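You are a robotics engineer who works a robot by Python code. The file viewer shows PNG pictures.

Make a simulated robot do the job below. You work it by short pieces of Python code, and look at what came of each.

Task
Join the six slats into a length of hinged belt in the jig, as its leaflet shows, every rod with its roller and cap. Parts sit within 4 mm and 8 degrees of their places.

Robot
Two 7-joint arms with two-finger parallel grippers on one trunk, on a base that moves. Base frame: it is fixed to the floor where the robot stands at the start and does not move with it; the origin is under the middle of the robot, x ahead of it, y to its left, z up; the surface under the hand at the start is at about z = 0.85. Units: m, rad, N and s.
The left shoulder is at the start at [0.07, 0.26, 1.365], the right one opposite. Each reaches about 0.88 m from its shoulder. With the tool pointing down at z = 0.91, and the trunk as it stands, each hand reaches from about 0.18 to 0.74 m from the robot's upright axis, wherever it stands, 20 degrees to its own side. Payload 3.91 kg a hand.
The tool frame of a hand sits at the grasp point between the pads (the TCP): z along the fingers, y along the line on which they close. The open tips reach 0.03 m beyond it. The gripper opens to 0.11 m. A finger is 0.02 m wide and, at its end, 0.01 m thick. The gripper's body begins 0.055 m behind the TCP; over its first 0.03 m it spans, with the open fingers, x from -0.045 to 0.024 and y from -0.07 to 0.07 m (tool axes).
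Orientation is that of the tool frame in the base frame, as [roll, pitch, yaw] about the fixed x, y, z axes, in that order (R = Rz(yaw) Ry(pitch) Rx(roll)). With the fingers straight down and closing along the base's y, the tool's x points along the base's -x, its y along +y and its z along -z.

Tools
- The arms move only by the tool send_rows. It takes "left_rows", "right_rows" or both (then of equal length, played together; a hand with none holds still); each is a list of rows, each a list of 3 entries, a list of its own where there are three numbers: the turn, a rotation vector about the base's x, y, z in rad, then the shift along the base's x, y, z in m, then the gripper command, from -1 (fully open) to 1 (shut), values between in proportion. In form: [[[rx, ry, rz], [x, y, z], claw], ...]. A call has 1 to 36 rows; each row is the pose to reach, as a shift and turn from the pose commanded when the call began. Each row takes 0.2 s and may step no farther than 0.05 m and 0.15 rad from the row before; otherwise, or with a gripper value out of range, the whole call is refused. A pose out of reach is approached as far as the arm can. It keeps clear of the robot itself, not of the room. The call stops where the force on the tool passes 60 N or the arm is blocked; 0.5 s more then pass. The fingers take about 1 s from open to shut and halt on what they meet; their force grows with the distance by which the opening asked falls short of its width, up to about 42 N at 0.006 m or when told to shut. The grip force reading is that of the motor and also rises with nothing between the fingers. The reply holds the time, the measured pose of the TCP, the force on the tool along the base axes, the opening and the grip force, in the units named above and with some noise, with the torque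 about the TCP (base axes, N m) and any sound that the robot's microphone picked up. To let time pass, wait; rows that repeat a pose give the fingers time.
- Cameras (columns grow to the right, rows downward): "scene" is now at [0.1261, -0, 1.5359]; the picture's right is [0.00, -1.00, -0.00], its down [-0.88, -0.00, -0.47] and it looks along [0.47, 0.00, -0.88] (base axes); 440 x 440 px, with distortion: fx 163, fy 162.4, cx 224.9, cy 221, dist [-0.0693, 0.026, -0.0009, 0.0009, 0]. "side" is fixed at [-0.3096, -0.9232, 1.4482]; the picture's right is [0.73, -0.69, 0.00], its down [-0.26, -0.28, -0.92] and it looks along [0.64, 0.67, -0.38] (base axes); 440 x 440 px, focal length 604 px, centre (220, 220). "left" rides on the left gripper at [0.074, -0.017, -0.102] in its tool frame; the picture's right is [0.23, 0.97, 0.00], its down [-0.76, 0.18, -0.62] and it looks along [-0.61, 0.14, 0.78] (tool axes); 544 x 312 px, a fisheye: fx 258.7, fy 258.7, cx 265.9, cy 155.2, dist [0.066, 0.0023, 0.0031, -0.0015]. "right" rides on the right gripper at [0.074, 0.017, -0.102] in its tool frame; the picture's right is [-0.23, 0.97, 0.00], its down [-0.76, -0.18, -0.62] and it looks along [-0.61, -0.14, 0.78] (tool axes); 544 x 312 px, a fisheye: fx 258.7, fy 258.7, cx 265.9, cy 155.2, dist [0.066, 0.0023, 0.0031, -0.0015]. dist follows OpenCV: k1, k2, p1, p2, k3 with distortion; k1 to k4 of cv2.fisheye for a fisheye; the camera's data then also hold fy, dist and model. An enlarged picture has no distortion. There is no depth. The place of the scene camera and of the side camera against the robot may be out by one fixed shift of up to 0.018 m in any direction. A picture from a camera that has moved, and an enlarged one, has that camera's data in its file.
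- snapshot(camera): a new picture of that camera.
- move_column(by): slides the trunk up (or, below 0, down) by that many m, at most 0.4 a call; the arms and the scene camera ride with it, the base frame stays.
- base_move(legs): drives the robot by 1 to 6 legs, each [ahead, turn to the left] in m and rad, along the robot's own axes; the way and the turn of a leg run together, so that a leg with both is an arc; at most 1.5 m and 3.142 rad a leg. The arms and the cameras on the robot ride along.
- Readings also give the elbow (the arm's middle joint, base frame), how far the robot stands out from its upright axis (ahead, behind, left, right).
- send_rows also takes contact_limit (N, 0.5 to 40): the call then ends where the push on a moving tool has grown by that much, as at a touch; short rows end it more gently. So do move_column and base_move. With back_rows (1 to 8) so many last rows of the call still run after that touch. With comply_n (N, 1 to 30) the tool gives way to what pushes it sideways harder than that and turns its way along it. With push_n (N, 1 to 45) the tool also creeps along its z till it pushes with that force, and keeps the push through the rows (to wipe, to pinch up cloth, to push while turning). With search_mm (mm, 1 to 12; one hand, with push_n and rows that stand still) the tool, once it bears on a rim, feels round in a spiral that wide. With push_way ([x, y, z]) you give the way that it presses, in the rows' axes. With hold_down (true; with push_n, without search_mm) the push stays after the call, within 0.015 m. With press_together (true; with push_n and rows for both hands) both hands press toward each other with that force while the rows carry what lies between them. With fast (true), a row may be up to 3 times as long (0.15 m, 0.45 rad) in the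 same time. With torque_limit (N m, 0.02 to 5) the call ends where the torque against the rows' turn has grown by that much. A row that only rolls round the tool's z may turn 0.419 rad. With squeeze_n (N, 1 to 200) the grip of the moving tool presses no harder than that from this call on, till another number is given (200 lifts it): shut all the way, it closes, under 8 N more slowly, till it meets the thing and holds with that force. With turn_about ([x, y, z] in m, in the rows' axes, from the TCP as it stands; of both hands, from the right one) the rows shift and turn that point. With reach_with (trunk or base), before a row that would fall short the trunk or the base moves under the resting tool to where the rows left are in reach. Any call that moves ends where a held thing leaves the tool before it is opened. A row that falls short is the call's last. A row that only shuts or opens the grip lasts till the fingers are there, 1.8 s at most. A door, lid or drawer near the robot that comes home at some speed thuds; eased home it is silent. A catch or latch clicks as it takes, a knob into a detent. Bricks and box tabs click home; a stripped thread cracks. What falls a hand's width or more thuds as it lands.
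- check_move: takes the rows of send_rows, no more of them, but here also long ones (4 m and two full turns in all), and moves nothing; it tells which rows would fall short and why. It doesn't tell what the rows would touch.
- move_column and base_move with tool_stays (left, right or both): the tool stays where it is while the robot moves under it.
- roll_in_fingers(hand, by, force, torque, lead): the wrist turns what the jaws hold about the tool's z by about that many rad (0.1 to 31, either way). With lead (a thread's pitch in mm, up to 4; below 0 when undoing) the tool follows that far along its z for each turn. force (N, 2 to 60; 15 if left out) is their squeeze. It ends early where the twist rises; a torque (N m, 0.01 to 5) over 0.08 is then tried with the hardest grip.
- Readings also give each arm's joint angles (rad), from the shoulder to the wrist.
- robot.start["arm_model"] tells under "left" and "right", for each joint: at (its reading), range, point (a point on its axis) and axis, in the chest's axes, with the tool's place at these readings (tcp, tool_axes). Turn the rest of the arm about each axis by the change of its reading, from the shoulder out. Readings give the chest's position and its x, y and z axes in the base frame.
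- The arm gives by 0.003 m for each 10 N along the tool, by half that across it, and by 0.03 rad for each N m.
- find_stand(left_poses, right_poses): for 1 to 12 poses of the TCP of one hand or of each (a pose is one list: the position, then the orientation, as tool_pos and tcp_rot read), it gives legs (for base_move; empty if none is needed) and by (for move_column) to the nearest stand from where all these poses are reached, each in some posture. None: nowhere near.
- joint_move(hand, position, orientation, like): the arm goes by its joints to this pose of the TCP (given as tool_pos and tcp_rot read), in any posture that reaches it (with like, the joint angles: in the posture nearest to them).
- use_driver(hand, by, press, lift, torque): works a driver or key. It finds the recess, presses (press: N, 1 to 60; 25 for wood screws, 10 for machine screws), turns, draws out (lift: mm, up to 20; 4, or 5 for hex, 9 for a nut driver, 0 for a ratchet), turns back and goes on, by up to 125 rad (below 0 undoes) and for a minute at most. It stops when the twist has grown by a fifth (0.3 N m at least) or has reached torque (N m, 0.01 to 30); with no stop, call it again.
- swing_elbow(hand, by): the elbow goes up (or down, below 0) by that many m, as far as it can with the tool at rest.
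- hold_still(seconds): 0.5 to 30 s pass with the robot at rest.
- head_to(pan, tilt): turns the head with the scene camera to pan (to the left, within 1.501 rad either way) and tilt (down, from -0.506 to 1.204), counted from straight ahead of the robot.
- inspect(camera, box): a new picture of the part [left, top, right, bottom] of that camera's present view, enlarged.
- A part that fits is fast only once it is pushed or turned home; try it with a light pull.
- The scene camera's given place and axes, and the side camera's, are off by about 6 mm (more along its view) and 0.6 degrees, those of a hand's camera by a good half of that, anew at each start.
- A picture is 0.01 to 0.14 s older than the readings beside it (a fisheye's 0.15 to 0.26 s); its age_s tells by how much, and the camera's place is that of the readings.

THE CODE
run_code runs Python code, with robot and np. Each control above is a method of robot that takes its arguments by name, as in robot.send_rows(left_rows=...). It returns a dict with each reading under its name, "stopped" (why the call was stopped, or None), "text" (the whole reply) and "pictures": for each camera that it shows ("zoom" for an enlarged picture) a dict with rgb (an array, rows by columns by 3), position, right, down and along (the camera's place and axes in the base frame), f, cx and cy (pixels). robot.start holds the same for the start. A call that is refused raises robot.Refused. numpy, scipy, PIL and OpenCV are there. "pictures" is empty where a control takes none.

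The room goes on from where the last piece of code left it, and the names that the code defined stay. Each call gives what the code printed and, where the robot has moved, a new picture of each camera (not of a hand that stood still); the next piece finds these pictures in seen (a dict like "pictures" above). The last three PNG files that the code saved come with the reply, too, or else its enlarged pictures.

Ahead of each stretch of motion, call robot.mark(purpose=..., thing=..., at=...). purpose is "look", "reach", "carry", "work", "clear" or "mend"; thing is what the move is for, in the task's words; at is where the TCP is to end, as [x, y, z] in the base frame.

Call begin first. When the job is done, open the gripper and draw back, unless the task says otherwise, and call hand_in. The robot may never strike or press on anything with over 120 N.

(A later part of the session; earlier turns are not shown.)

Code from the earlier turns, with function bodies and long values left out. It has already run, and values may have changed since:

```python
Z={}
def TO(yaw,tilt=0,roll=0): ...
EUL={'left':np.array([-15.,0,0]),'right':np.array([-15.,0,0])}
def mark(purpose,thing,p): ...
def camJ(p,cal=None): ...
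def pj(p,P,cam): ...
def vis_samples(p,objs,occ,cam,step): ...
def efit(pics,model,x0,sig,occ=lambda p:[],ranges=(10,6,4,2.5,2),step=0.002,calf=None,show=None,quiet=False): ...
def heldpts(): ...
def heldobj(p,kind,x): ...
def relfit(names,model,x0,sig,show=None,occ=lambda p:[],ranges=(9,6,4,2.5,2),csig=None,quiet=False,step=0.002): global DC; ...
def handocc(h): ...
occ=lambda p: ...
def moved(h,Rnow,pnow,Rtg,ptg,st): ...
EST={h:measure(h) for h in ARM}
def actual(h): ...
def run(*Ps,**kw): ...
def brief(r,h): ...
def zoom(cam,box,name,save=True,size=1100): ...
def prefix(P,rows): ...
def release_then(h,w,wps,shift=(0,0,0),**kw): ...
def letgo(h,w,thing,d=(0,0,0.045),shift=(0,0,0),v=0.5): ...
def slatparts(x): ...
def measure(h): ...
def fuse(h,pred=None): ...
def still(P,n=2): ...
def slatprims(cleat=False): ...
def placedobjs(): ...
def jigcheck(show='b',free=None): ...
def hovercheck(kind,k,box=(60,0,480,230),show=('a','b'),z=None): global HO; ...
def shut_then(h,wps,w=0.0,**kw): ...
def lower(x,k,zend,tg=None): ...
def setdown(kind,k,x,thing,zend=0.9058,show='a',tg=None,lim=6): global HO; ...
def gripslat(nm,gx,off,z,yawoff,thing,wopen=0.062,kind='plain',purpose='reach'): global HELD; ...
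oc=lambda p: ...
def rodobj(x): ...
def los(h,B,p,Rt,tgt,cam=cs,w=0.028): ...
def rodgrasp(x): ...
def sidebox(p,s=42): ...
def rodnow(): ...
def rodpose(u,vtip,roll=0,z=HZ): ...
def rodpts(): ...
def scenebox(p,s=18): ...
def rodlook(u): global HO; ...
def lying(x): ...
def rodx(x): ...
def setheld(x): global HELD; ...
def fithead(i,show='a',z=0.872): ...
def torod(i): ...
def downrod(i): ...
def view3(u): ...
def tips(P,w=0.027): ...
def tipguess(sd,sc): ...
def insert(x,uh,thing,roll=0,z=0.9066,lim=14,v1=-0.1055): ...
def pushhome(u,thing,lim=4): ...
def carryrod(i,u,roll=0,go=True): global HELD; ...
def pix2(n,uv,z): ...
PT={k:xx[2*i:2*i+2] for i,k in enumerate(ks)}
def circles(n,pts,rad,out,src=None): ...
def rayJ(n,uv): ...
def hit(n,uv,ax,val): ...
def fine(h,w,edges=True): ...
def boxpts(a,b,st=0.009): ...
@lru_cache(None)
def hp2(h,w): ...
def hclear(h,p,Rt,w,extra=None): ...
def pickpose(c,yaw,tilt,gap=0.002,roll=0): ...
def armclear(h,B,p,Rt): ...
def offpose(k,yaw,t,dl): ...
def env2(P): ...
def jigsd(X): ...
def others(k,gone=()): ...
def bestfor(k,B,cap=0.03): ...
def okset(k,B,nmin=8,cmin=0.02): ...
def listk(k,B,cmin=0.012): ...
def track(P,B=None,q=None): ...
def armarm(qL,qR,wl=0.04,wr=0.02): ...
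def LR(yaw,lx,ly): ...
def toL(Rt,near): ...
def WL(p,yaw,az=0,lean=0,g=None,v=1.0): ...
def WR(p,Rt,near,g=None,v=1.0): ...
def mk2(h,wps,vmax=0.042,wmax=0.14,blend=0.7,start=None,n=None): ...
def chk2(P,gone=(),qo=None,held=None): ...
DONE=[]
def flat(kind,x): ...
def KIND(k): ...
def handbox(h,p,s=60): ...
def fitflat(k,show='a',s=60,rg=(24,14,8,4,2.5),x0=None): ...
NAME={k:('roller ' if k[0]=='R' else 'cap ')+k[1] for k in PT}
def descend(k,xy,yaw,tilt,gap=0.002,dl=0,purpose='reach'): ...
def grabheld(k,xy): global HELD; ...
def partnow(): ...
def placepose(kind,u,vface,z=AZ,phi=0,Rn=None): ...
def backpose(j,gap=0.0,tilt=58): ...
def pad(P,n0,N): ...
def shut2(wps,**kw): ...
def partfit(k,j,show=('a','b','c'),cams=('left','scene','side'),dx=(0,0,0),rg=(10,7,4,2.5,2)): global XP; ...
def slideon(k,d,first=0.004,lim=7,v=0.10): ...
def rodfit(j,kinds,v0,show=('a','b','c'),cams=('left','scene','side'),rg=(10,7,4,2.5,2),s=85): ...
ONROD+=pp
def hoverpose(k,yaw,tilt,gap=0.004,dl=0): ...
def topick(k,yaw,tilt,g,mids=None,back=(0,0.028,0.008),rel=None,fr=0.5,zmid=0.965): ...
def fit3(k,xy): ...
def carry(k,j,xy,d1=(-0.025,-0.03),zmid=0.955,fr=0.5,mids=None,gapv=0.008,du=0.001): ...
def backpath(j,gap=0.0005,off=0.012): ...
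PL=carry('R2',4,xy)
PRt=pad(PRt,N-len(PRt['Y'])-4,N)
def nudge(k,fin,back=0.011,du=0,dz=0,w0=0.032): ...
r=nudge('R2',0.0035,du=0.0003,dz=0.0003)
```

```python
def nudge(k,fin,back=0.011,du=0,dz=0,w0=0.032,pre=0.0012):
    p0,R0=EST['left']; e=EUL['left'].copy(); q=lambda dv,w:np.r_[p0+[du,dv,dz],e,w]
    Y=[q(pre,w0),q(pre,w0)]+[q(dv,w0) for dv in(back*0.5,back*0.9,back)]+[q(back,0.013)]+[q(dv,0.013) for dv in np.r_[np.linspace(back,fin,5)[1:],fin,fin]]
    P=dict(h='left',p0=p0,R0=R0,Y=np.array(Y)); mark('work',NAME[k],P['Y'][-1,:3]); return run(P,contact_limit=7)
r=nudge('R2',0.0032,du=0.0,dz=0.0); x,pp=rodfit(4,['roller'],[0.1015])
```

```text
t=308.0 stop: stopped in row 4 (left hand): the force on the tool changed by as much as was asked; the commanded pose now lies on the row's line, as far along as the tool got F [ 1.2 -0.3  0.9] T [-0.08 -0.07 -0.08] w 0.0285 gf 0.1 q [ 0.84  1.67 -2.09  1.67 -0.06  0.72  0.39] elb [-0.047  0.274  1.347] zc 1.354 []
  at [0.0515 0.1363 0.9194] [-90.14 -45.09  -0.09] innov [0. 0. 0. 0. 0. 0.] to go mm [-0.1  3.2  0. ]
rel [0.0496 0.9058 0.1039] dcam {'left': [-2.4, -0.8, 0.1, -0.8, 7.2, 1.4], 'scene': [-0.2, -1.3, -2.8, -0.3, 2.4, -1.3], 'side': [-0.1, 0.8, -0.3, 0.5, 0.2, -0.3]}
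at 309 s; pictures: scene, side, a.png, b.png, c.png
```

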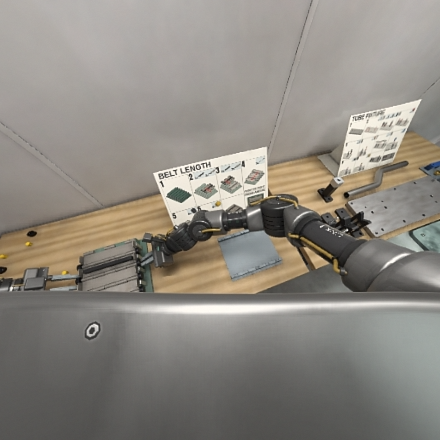

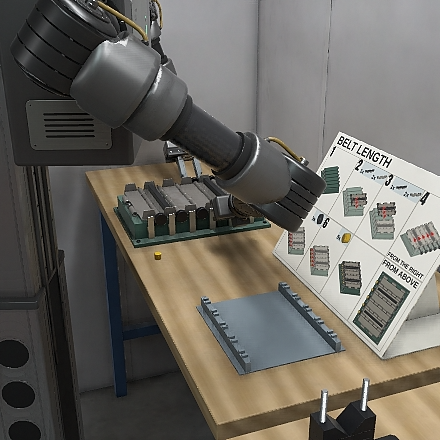

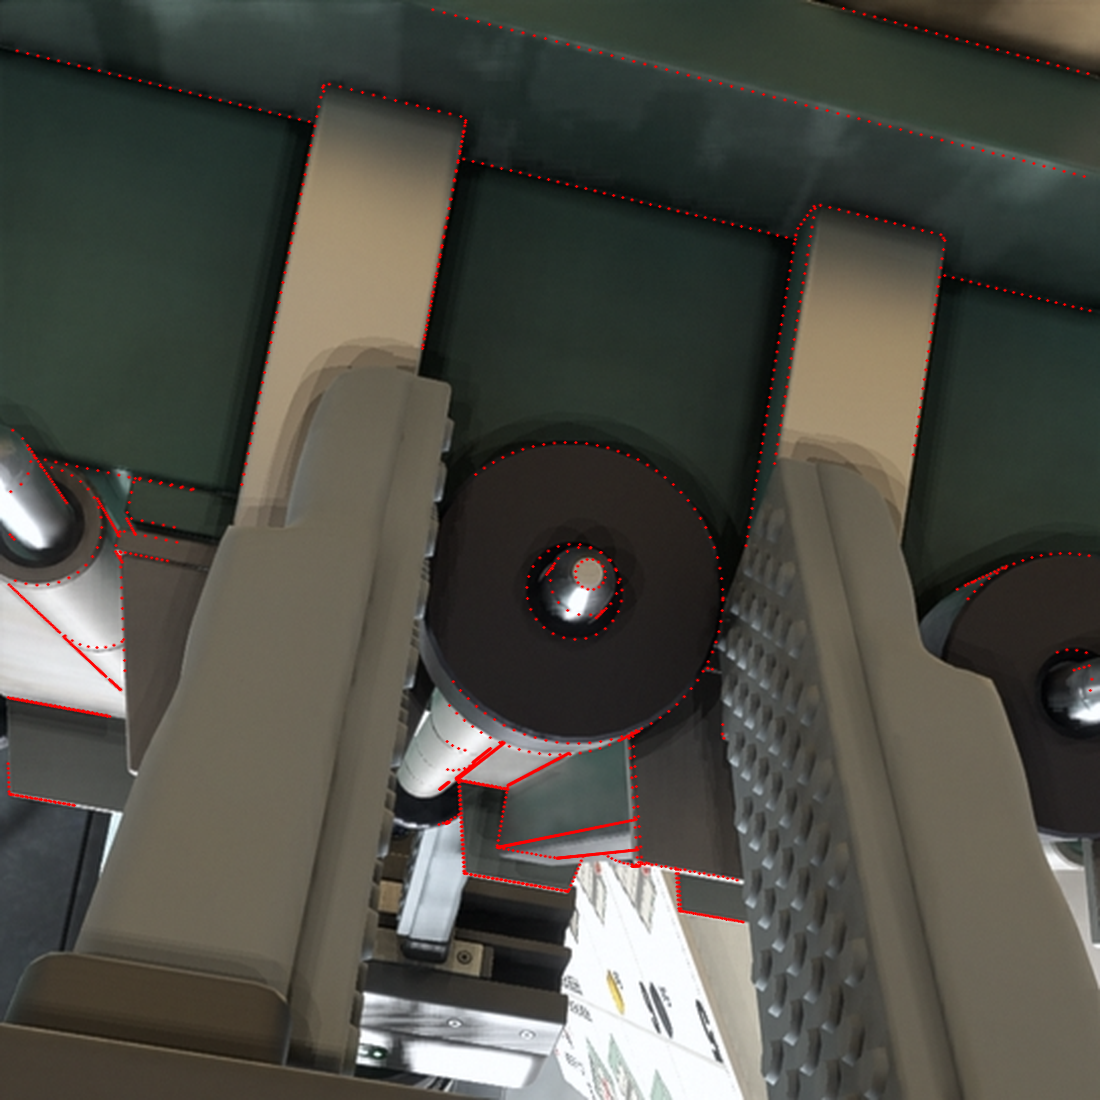

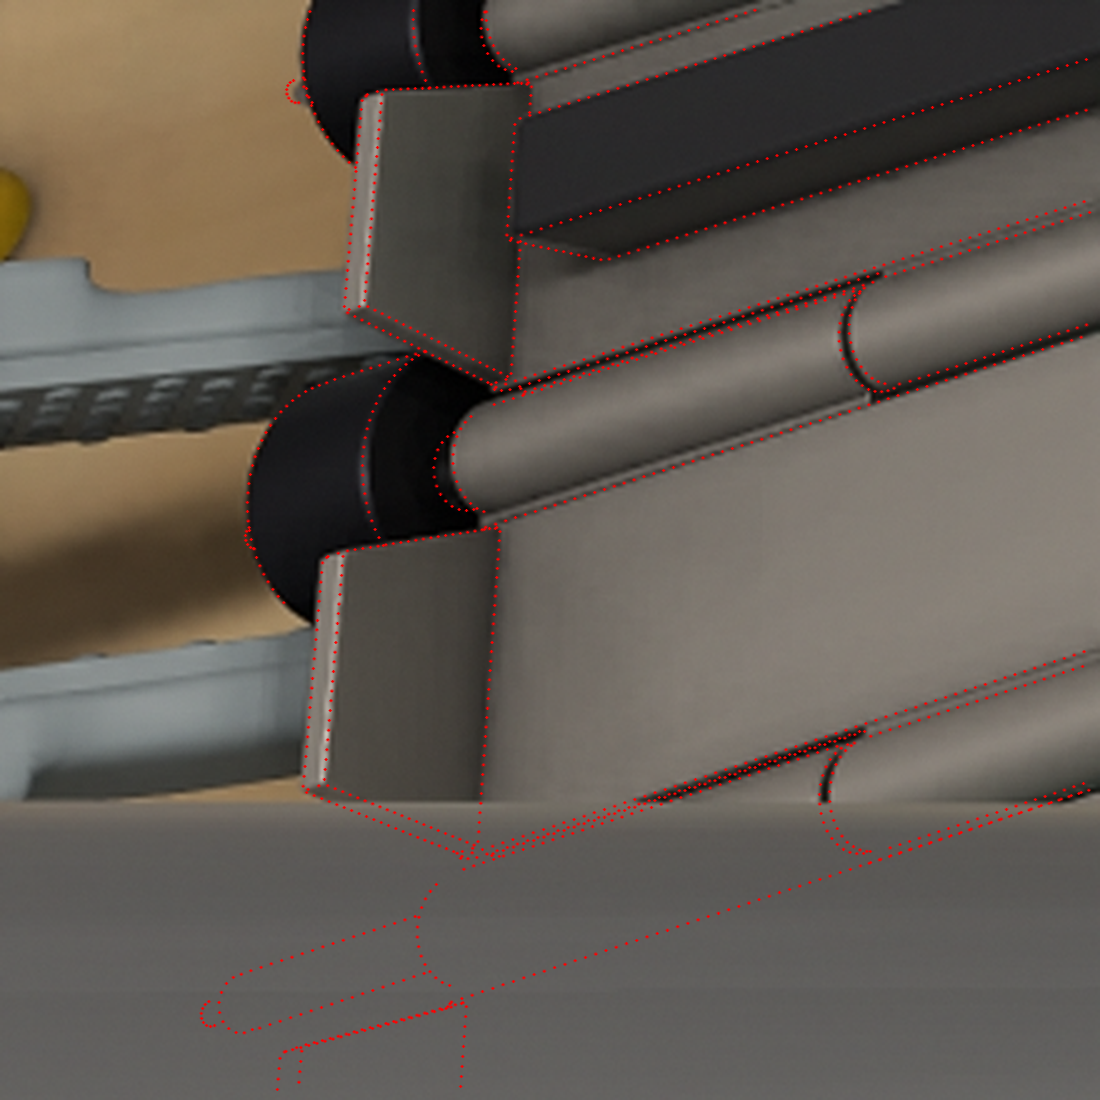

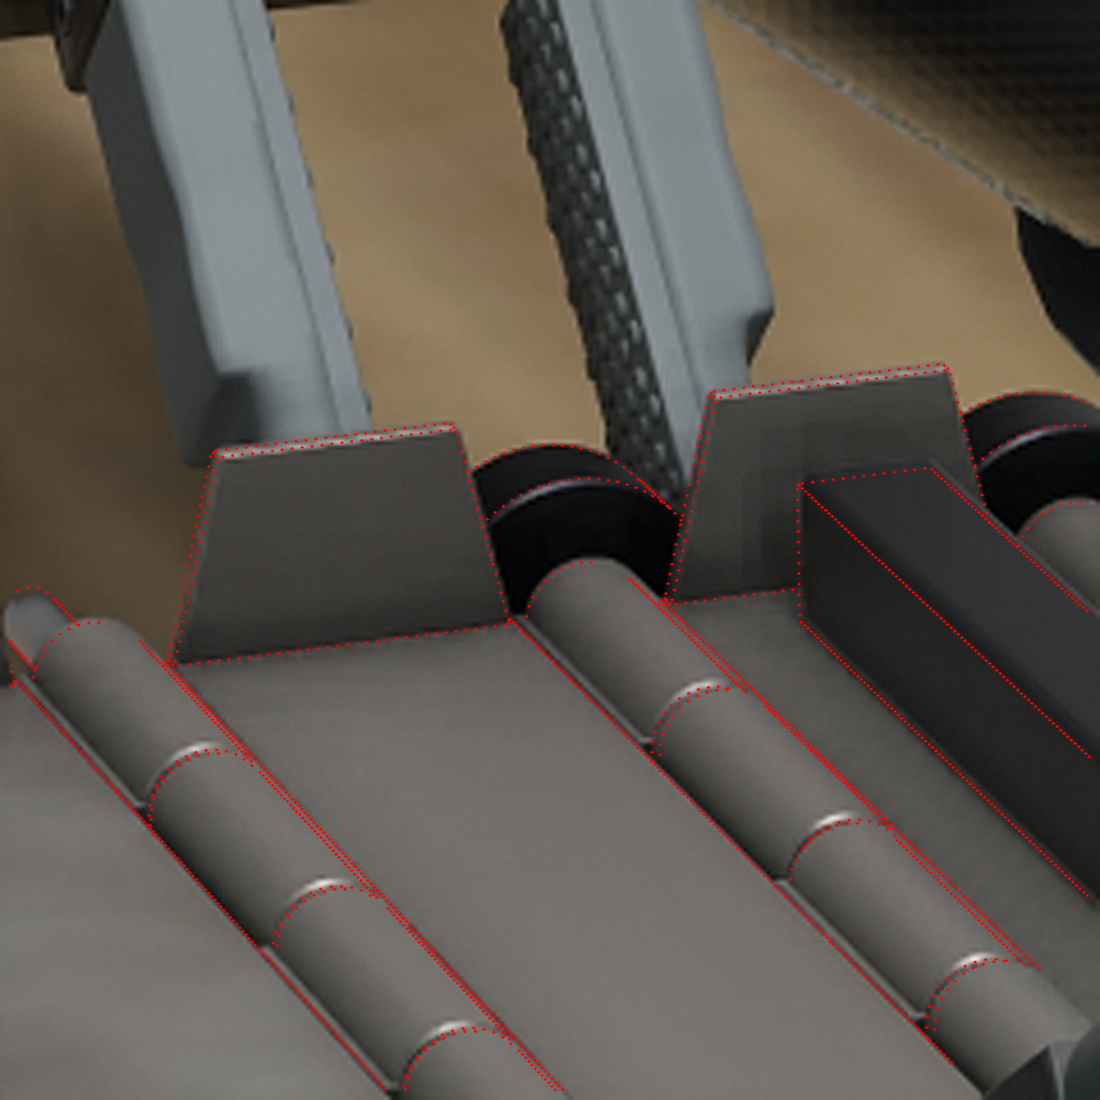

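```python
p0,R0=EST['left']; e=EUL['left'].copy(); q=lambda dv,w:np.r_[p0+[0,dv,0],e,w]
Y=[q(0,0.0288),q(0.001,0.0288),q(0.003,0.0288),q(0.0045,0.0288),q(0.006,0.033),q(0.009,0.033),q(0.013,0.033),q(0.013,0.033),q(0.013,0.033)]
P=dict(h='left',p0=p0,R0=R0,Y=np.array(Y)); mark('clear','roller 2',P['Y'][-1,:3]); r=run(P,contact_limit=15); print(r['text'][:300]); x,pp=rodfit(4,['roller'],[0.104],show=('a','b'),cams=('left','scene'))
```

```text
t=312.1 stop: stopped in row 8 (left hand): the force on the tool changed by as much as was asked; the commanded pose now lies on the row's line, as far along as the tool got F [ 1.4 -2.   2.2] T [-0.12 -0.01 -0.12] w 0.0285 gf 0.0 q [ 0.84  1.66 -2.09  1.65 -0.05  0.74  0.39] elb [-0.045  0.276  1.35 ] zc 1.352 []
  at [0.0518 0.1366 0.9191] [-90.6  -45.66  -0.15] innov [0. 0. 0. 0. 0. 0.] to go mm [-0.3 12.7  0.3]
clock: 312.1
left_tool_pos: [0.7009, 0.2681, 0.9191]
left_tcp_rot: [-3.139, 0.797, 1.161]
left_contact_force: [0.5, -2.4, 2.2]
left_wrist_torque: [-0.11, 0.04, -0.12]
left_grip_width: 0.0285
left_finger_force: 0.0
left_joint angles: [0.836, 1.665, -2.086, 1.653, -0.051, 0.742, 0.387]
left_elbow: [0.
rel [0.0495 0.9057 0.104 ] dcam {'left': [-2.2, -0.7, 0.1, -0.7, 5.5, 0.6], 'scene': [0.1, -1.2, -2.8, -0.2, 2.1, -1.3]}
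at 313 s; pictures: scene, side, a.png, b.png
```

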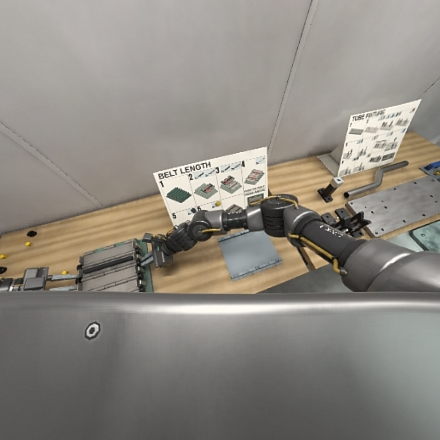

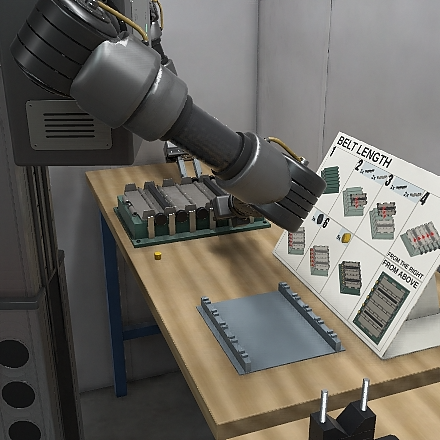

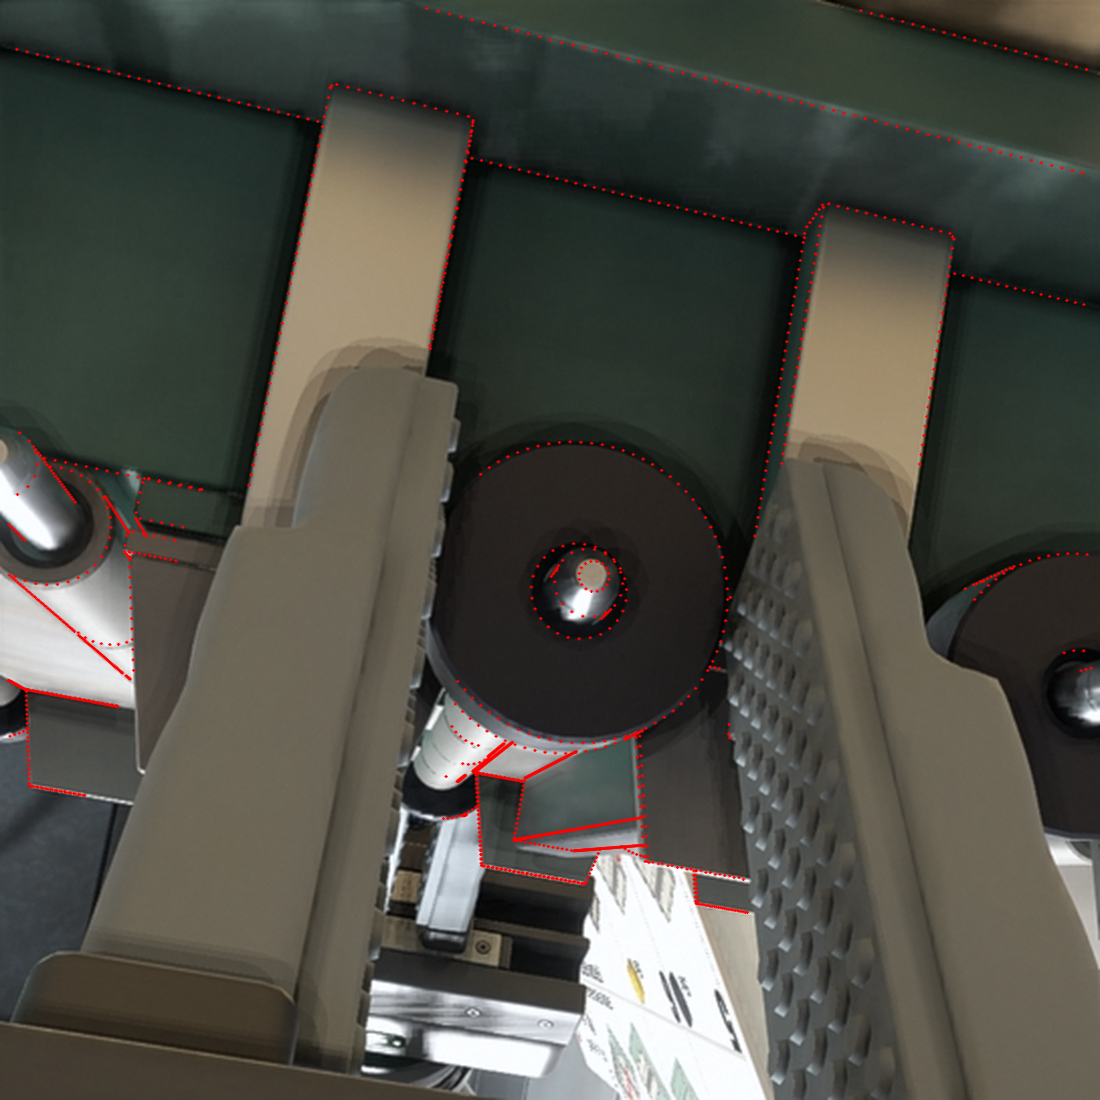

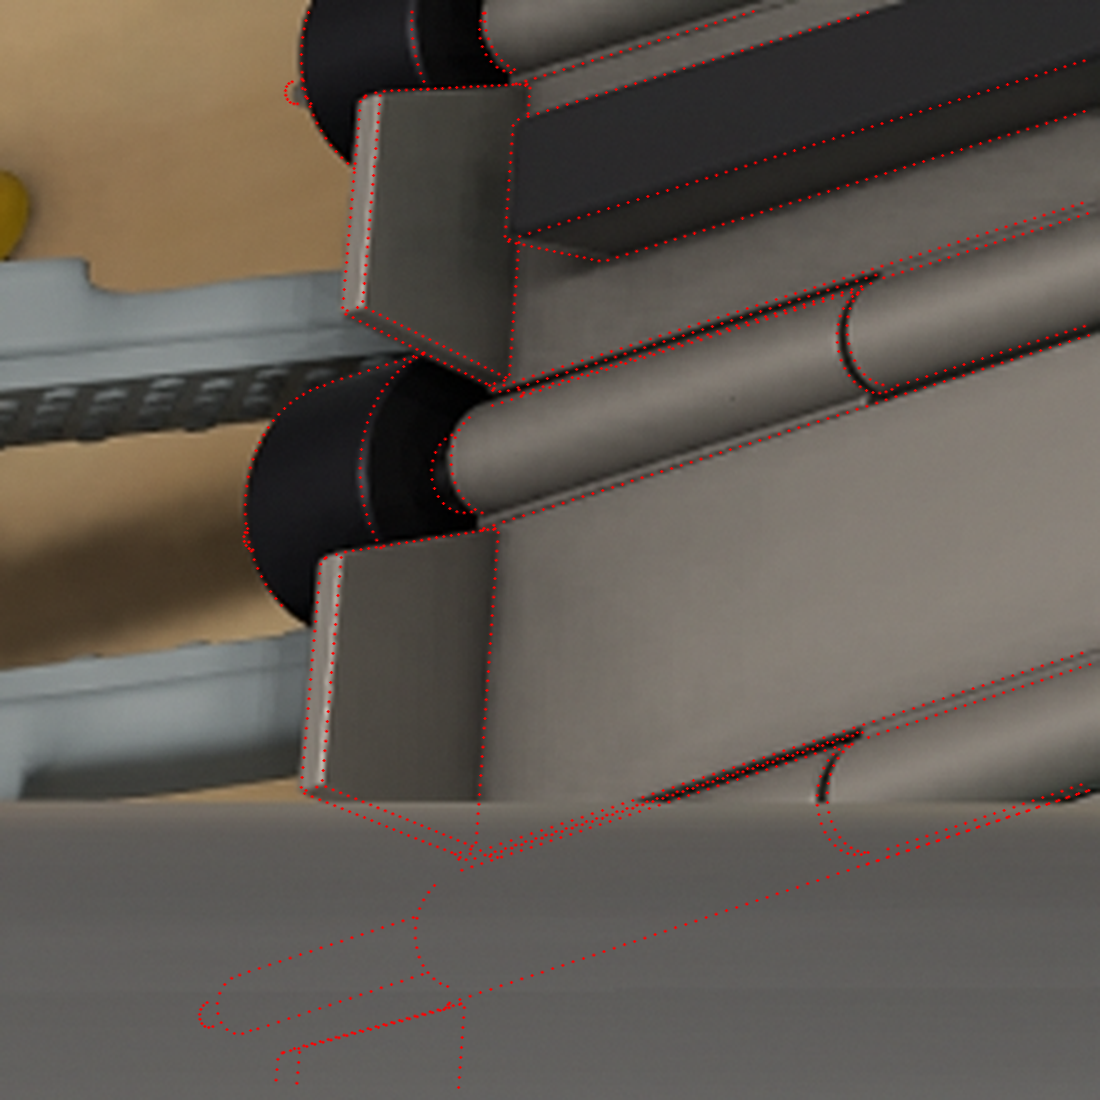

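```python
p0,R0=EST['left']; e=EUL['left'].copy(); e2=np.array([-90.0,-45.0,0.0]); q=lambda dv,w,e=e2:np.r_[p0+[-0.0006,dv,0.0003],e,w]
Y=[np.r_[p0,e,0.020],q(0.0015,0.020),q(0.0035,0.020),q(0.004,0.020),q(0.004,0.020),q(0.004,0.034),q(0.008,0.034),q(0.012,0.034),q(0.014,0.034),q(0.014,0.034)]
P=dict(h='left',p0=p0,R0=R0,Y=np.array(Y)); mark('mend','roller 2',P['Y'][-1,:3]); r=run(P,contact_limit=15); print(r['text'][:300]); x,pp=rodfit(4,['roller'],[0.107],show=('a','b'),cams=('left','scene'))
```

```text
t=316.6 stop: None F [-0.8 -0.1 -0.9] T [ 0.   -0.01  0.02] w 0.0342 gf 0.2 q [ 0.83  1.68 -2.09  1.62 -0.03  0.76  0.39] elb [-0.047  0.276  1.351] zc 1.3533 []
  at [0.0518 0.1532 0.9189] [-90.03 -44.58   0.09] innov [ 0.7  2.5 -0.5  0.4 -0.1  0. ] to go mm [-0.7 -2.5  0.5]
clock: 316.6
left_tool_pos: [0.7074, 0.2833, 0.9189]
left_tcp_rot: [3.14, 0.778, 1.171]
left_contact_force: [-0.8, 0.2, -0.9]
left_wrist_torque: [0.0, -0.01, 0.02]
left_grip_width: 0.0342
left_finger_force: 0.2
left_joint angles: [0.826, 1.676, -2.094, 1.623, -0.028, 0.759, 0.394]
left_elbow: [0.663
rel [0.0494 0.9056 0.1092] dcam {'left': [-3.6, -0.7, 0.1, -2.7, 7.9, -0.9], 'scene': [0.4, -1.0, -3.2, -0.4, 2.4, -0.4]}
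at 318 s; pictures: scene, left, side, a.png, b.png
```

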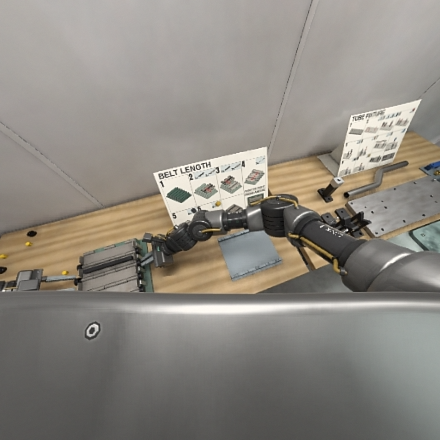

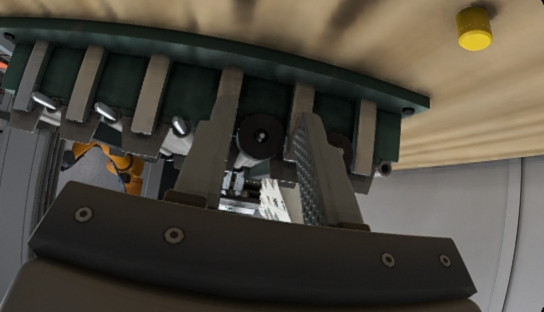

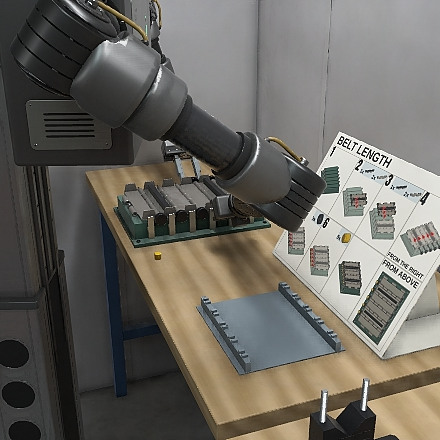

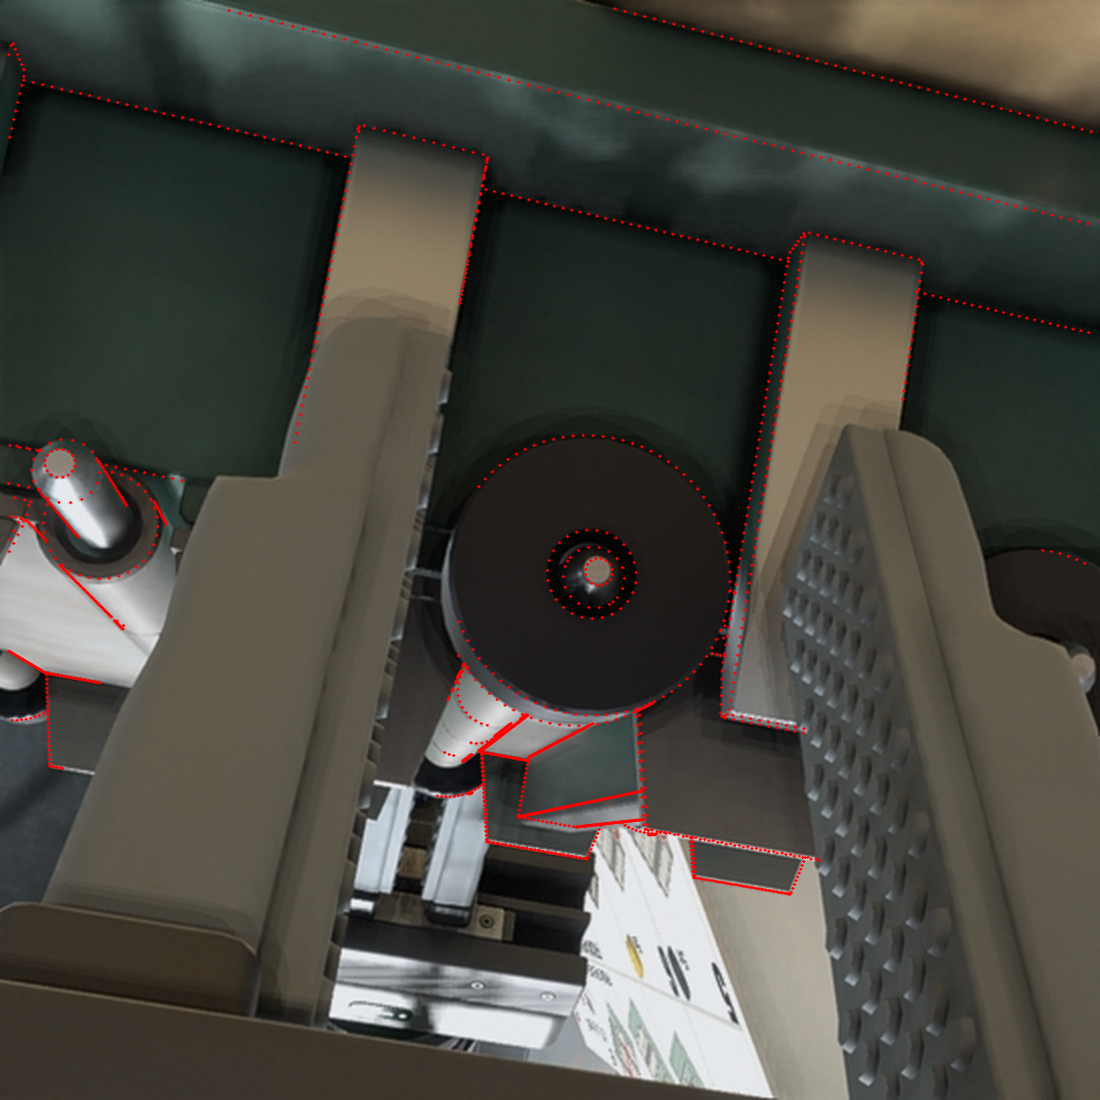

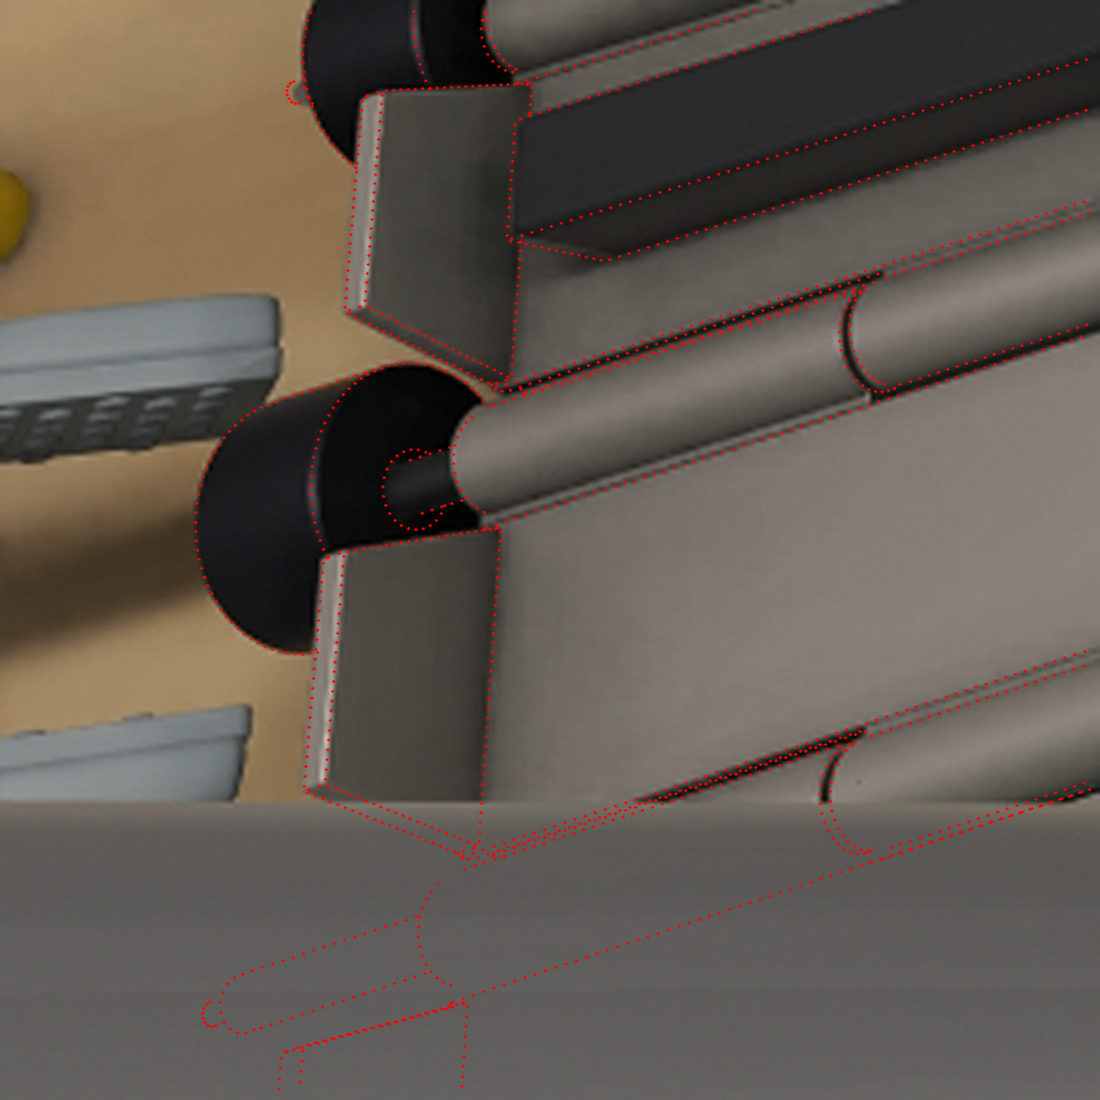

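```python
p0,R0=EST['left']; e=EUL['left'].copy(); q=lambda dv,w:np.r_[p0+[-0.0008,dv,0.0005],e,w]
Y=[np.r_[p0,e,0.013]]+[q(dv,0.013) for dv in(-0.003,-0.006,-0.0085,-0.0105,-0.0112,-0.0112,-0.0112)]
P=dict(h='left',p0=p0,R0=R0,Y=np.array(Y)); mark('work','roller 2',P['Y'][-1,:3]); r=run(P,contact_limit=5); x,pp=rodfit(4,['roller'],[0.1015],show=('a','b'))
```

```text
t=320.2 stop: None F [-0.4  0.6  0.4] T [0.   0.   0.02] w 0.0131 gf 0.0 q [ 0.82  1.68 -2.08  1.66 -0.04  0.72  0.4 ] elb [-0.047  0.276  1.351] zc 1.3533 []
  at [0.0495 0.1413 0.9187] [-90.03 -44.58   0.09] innov [-1.6 -0.7 -0.7  0.  -0.   0. ] to go mm [1.6 0.7 0.7]
rel [0.0493 0.9057 0.1008] dcam {'left': [-1.1, -0.1, 0.3, -0.9, 1.6, -0.0], 'scene': [0.4, -1.0, -2.6, -0.3, 2.0, -0.5], 'side': [-0.4, 1.1, -0.4, 0.7, 0.3, -0.4]}
at 321 s; pictures: scene, left, side, a.png, b.png
```

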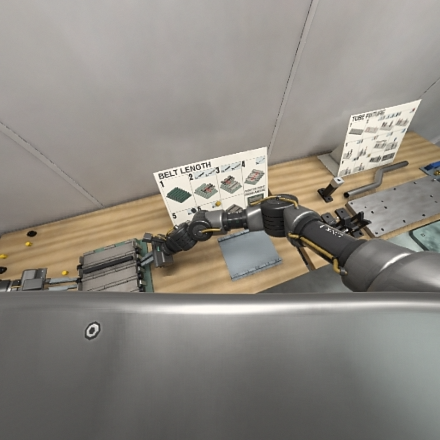

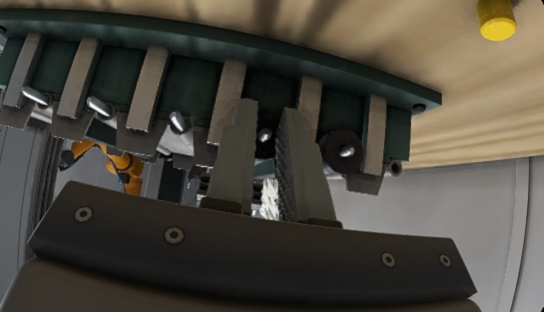

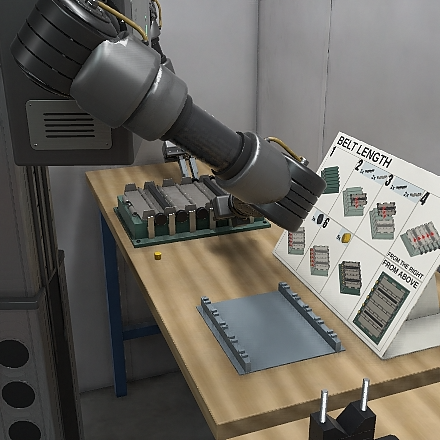

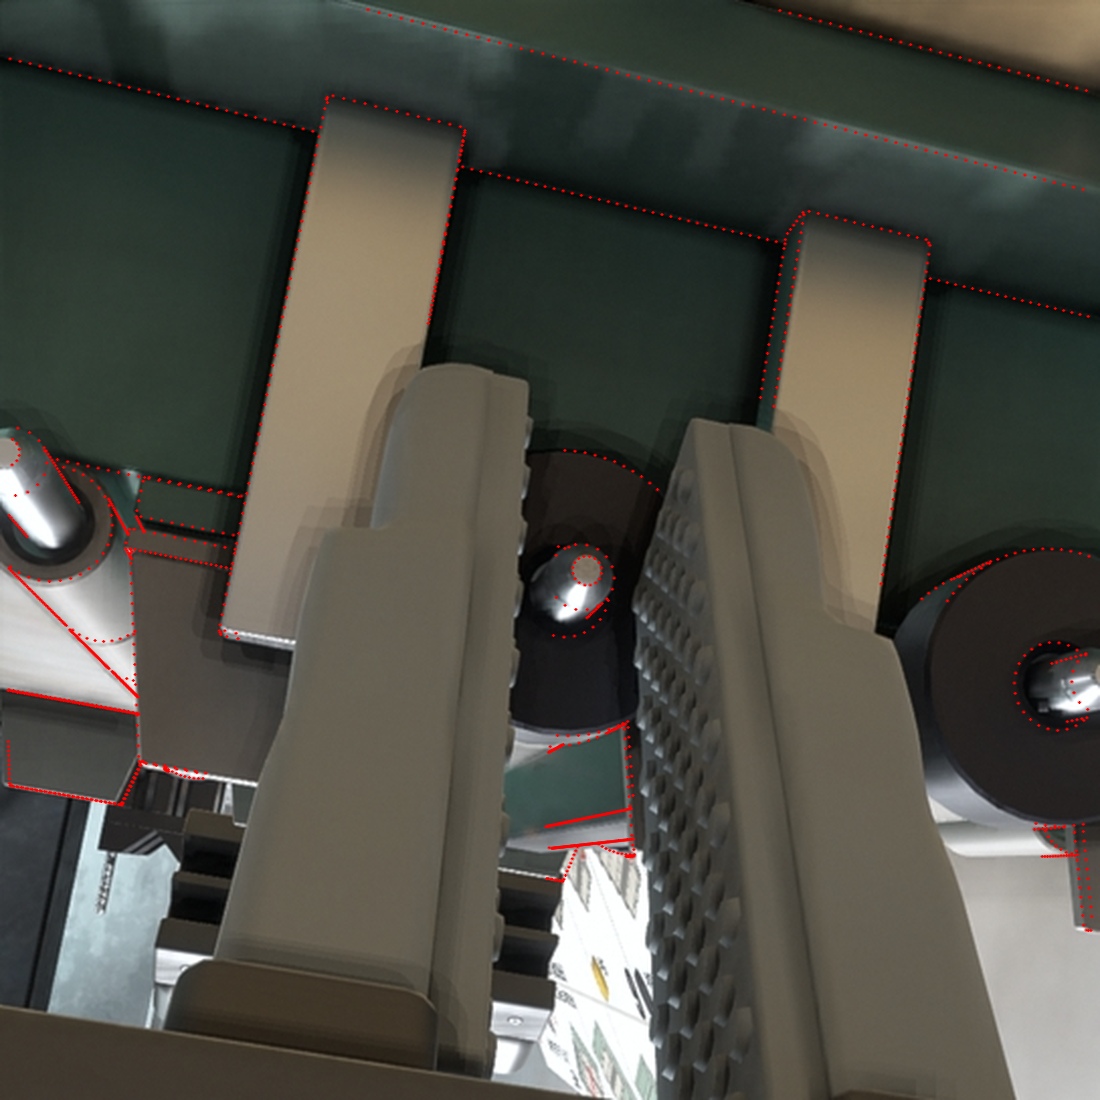

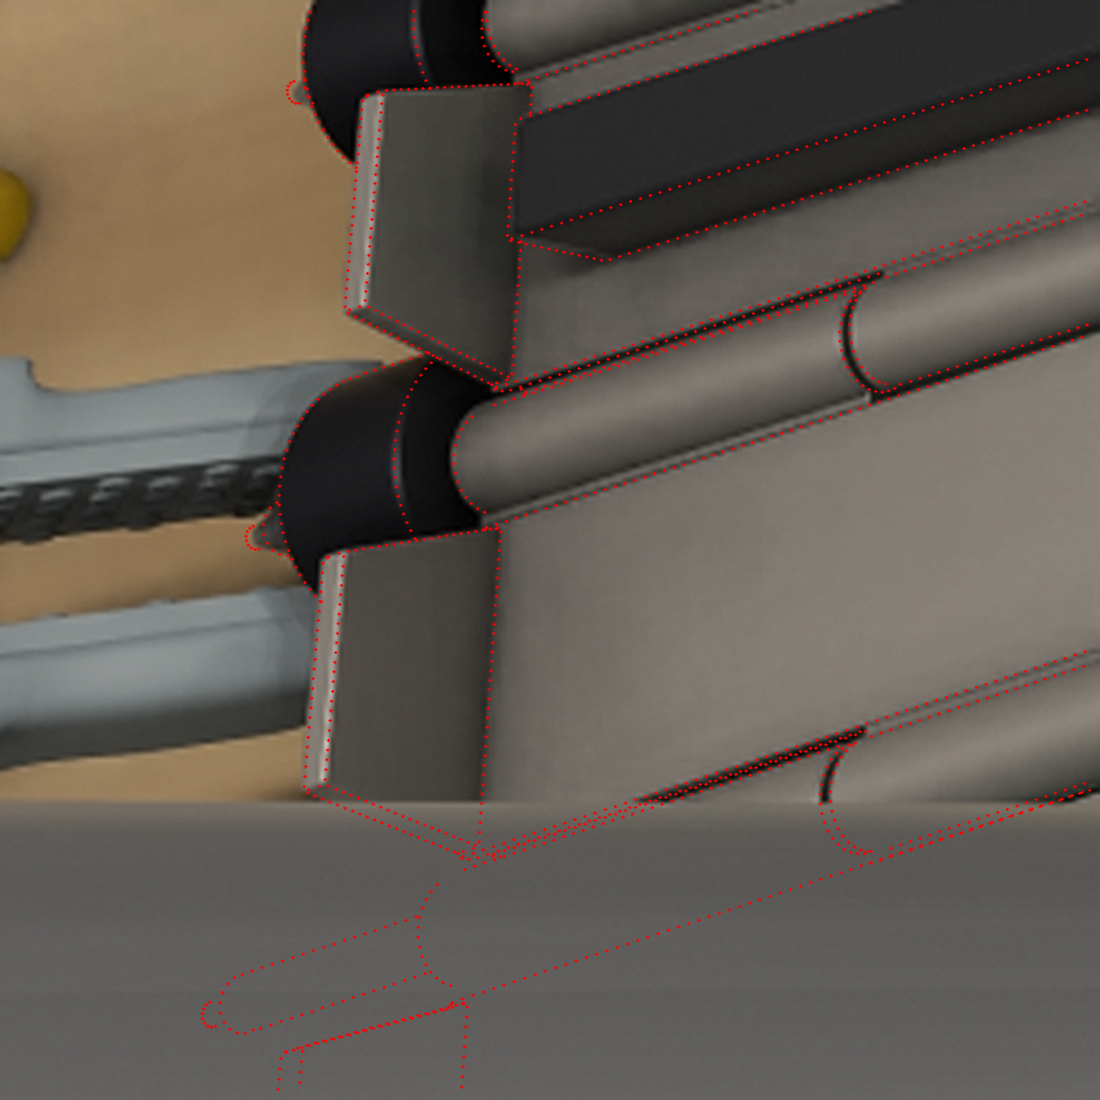

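```python
DONE.append('R2'); ONROD+=pp
for yaw in(-165,-150):
    P=topick('R3',yaw,45,0.036); q=chk2(P,gone=DONE+['R3']); print(np.round(q[-1],2))
```

```text
left rows 21 nmin 12 17 hand 4.9 jig 0 arm 52 wallL 12 arms 308 j7 -1.88..0.38 | every row is in reach
[ 2.27  2.13 -2.53  1.13 -0.36  0.06 -1.88]
left rows 20 nmin 9 17 hand 4.9 jig 0 arm 57 jig 17 arms 308 j7 -1.65..0.38 | every row is in reach
[ 2.26  2.15 -2.55  1.28 -0.3  -0.25 -1.65]
at 321 s; pictures: scene, side
```

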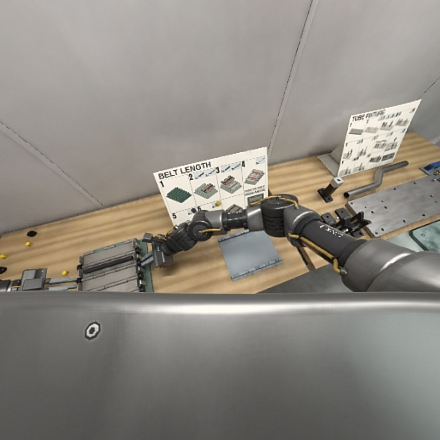

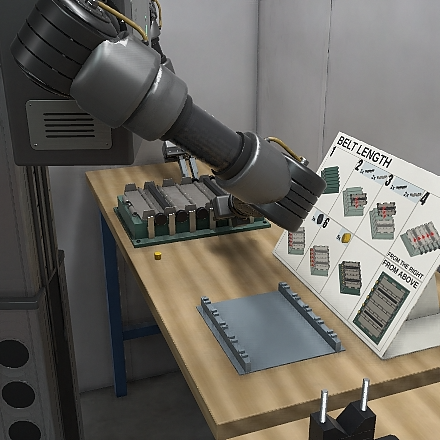

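```python
import cv2
from scipy.ndimage import map_coordinates, gaussian_filter
def gridinit(name,objf,x0,R=0.005,st=0.00025,occ=[]):
    p=Z[name]; cam=camJ(p,None); o=objf(np.array(x0)); (P,T),=vis_samples(p,[o],occ,cam,0.0008)
    im=np.sqrt(p['rgb'].astype(float)/255); sc=1100/im.shape[1]; im=cv2.resize(im,None,fx=sc,fy=sc,interpolation=cv2.INTER_CUBIC); im=cv2.GaussianBlur(im,(0,0),2.0)
    gx=cv2.Sobel(im,-1,1,0); gy=cv2.Sobel(im,-1,0,1); Pw=P@o[1].T+o[2]; Tw=T@o[1].T
    uv,_=pj(p,Pw,cam); t=pj(p,Pw+1e-4*Tw,cam)[0]-uv; t/=np.linalg.norm(t,axis=1)[:,None]+1e-12; nv=np.c_[t[:,1],-t[:,0]]; best=[]
    for a in np.arange(-R,R+1e-9,st):
        for b in np.arange(-R,R+1e-9,st):
            uv=np.clip(np.round(pj(p,Pw+[a,b,0],cam)[0]).astype(int),0,[im.shape[1]-1,im.shape[0]-1]); g=np.abs(gx[uv[:,1],uv[:,0]]*nv[:,:1]+gy[uv[:,1],uv[:,0]]*nv[:,1:]).sum(1)
            best.append((np.sqrt(g).mean(),a,b))
    s,a,b=max(best); return np.array(x0)+[a,b]
```

```text
at 321 s; pictures: none, as the robot has not moved
```

```python
def gridinit(name,objf,x0,R=0.005,st=0.00025,occ=[]):
    p=Z[name]; cam=camJ(p,None); o=objf(np.array(x0)); (P,T),=vis_samples(p,[o],occ,cam,0.0008)
    im=np.sqrt(p['rgb'].astype(float)/255); sc=1100/im.shape[1]; im=cv2.resize(im,None,fx=sc,fy=sc,interpolation=cv2.INTER_CUBIC); im=cv2.GaussianBlur(im,(0,0),2.0)
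    gx=cv2.Sobel(im,-1,1,0); gy=cv2.Sobel(im,-1,0,1); Pw=P@o[1].T+o[2]; Tw=T@o[1].T
    uv,_=pj(p,Pw,cam); t=pj(p,Pw+1e-4*Tw,cam)[0]-uv; t/=np.linalg.norm(t,axis=1)[:,None]+1e-12; nv=np.c_[t[:,1],-t[:,0]]; best=[]
    for a in np.arange(-R,R+1e-9,st):
        for b in np.arange(-R,R+1e-9,st):
            uv=np.clip(np.round((pj(p,Pw+[a,b,0],cam)[0]+0.5)*sc-0.5).astype(int),0,[im.shape[1]-1,im.shape[0]-1]); g=np.abs(gx[uv[:,1],uv[:,0]]*nv[:,:1]+gy[uv[:,1],uv[:,0]]*nv[:,1:]).sum(1)
            best.append((np.sqrt(g).mean(),a,b))
    s,a,b=max(best); return np.array(x0)+[a,b]
def fitflat(k,show='a',s=60,rg=None,x0=None,R=0.006):
    x0=PT[k] if x0 is None else x0; zoom('left',handbox('left',np.r_[x0,0.856],s),'h1',False)
    x1=gridinit('h1',lambda x:flat(KIND(k),x),x0,R=R)
    x=efit(['h1'],lambda x,p:[flat(KIND(k),x)],x1,[.004,.004],ranges=(4,2.5,2),step=0.0008,show=[show]); print(k,'hand cam',x,'before',PT[k]); return x
def rowclear(P):
    print([ (lambda c:'%d %s'%(c[0]*1e3,c[1]))(hclear(P['h'],y[:3],TO(*y[3:6]),max(y[6],0.015))) for y in P['Y']])
for yaw in(-165,-150):
    P=topick('R3',yaw,45,0.036,zmid=0.96); rowclear(P)
    p,Rt=pickpose(PT['R3'],yaw,45,0.003); print(hclear('left',p,Rt,0.036))
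```

```text
['68 table', '72 table', '79 table', '91 table', '101 table', '105 table', '110 table', '102 wallL', '91 wallL', '81 wallL', '73 wallL', '66 wallL', '61 wallL', '56 wallL', '52 wallL', '49 wallL', '42 wallL', '33 wallL', '29 wallL', '29 wallL', '29 wallL']
(np.float64(0.026844945683696775), 'wallL')
['68 table', '72 table', '80 table', '94 table', '105 table', '111 table', '116 wallL', '105 wallL', '94 wallL', '86 wallL', '79 wallL', '73 wallL', '68 wallL', '65 wallL', '62 wallL', '59 wallL', '49 wallL', '45 wallL', '45 wallL', '45 wallL']
(np.float64(0.03556747109368341), 'table')
at 321 s; pictures: none, as the robot has not moved
```

```python
P=topick('R3',-155,45,0.036,zmid=0.96); q=chk2(P,gone=DONE+['R3'])
mark('reach','roller 3',P['Y'][-1,:3]); r=run(P); xy=fitflat('R3',R=0.008)
```

```text
left rows 20 nmin 10 17 hand 5.0 jig 0 arm 68 wallL 11 arms 308 j7 -1.71..0.38 | every row is in reach
 t=324.9 stop: None F [-0.1 -0.3 -0.1] T [0.03 0.03 0.02] w 0.035 gf 0.0 q [ 0.61  1.57 -2.1   1.23  0.48 -0.22 -0.78] elb [-0.025  0.266  1.323] zc 1.352 []
  at [0.1928 0.4279 0.9174] [-154.77   45.15    0.26] innov [-0.  -0.8 -0.7 -0.1 -0.2  0. ] to go mm [0.  0.8 0.7]
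fit [0.2166 0.4392] sd [0. 0.] n 223 rms 0.35
R3 hand cam [0.2166 0.4392] before [0.2151 0.4391]
at 326 s; pictures: scene, left, side, a.png
```

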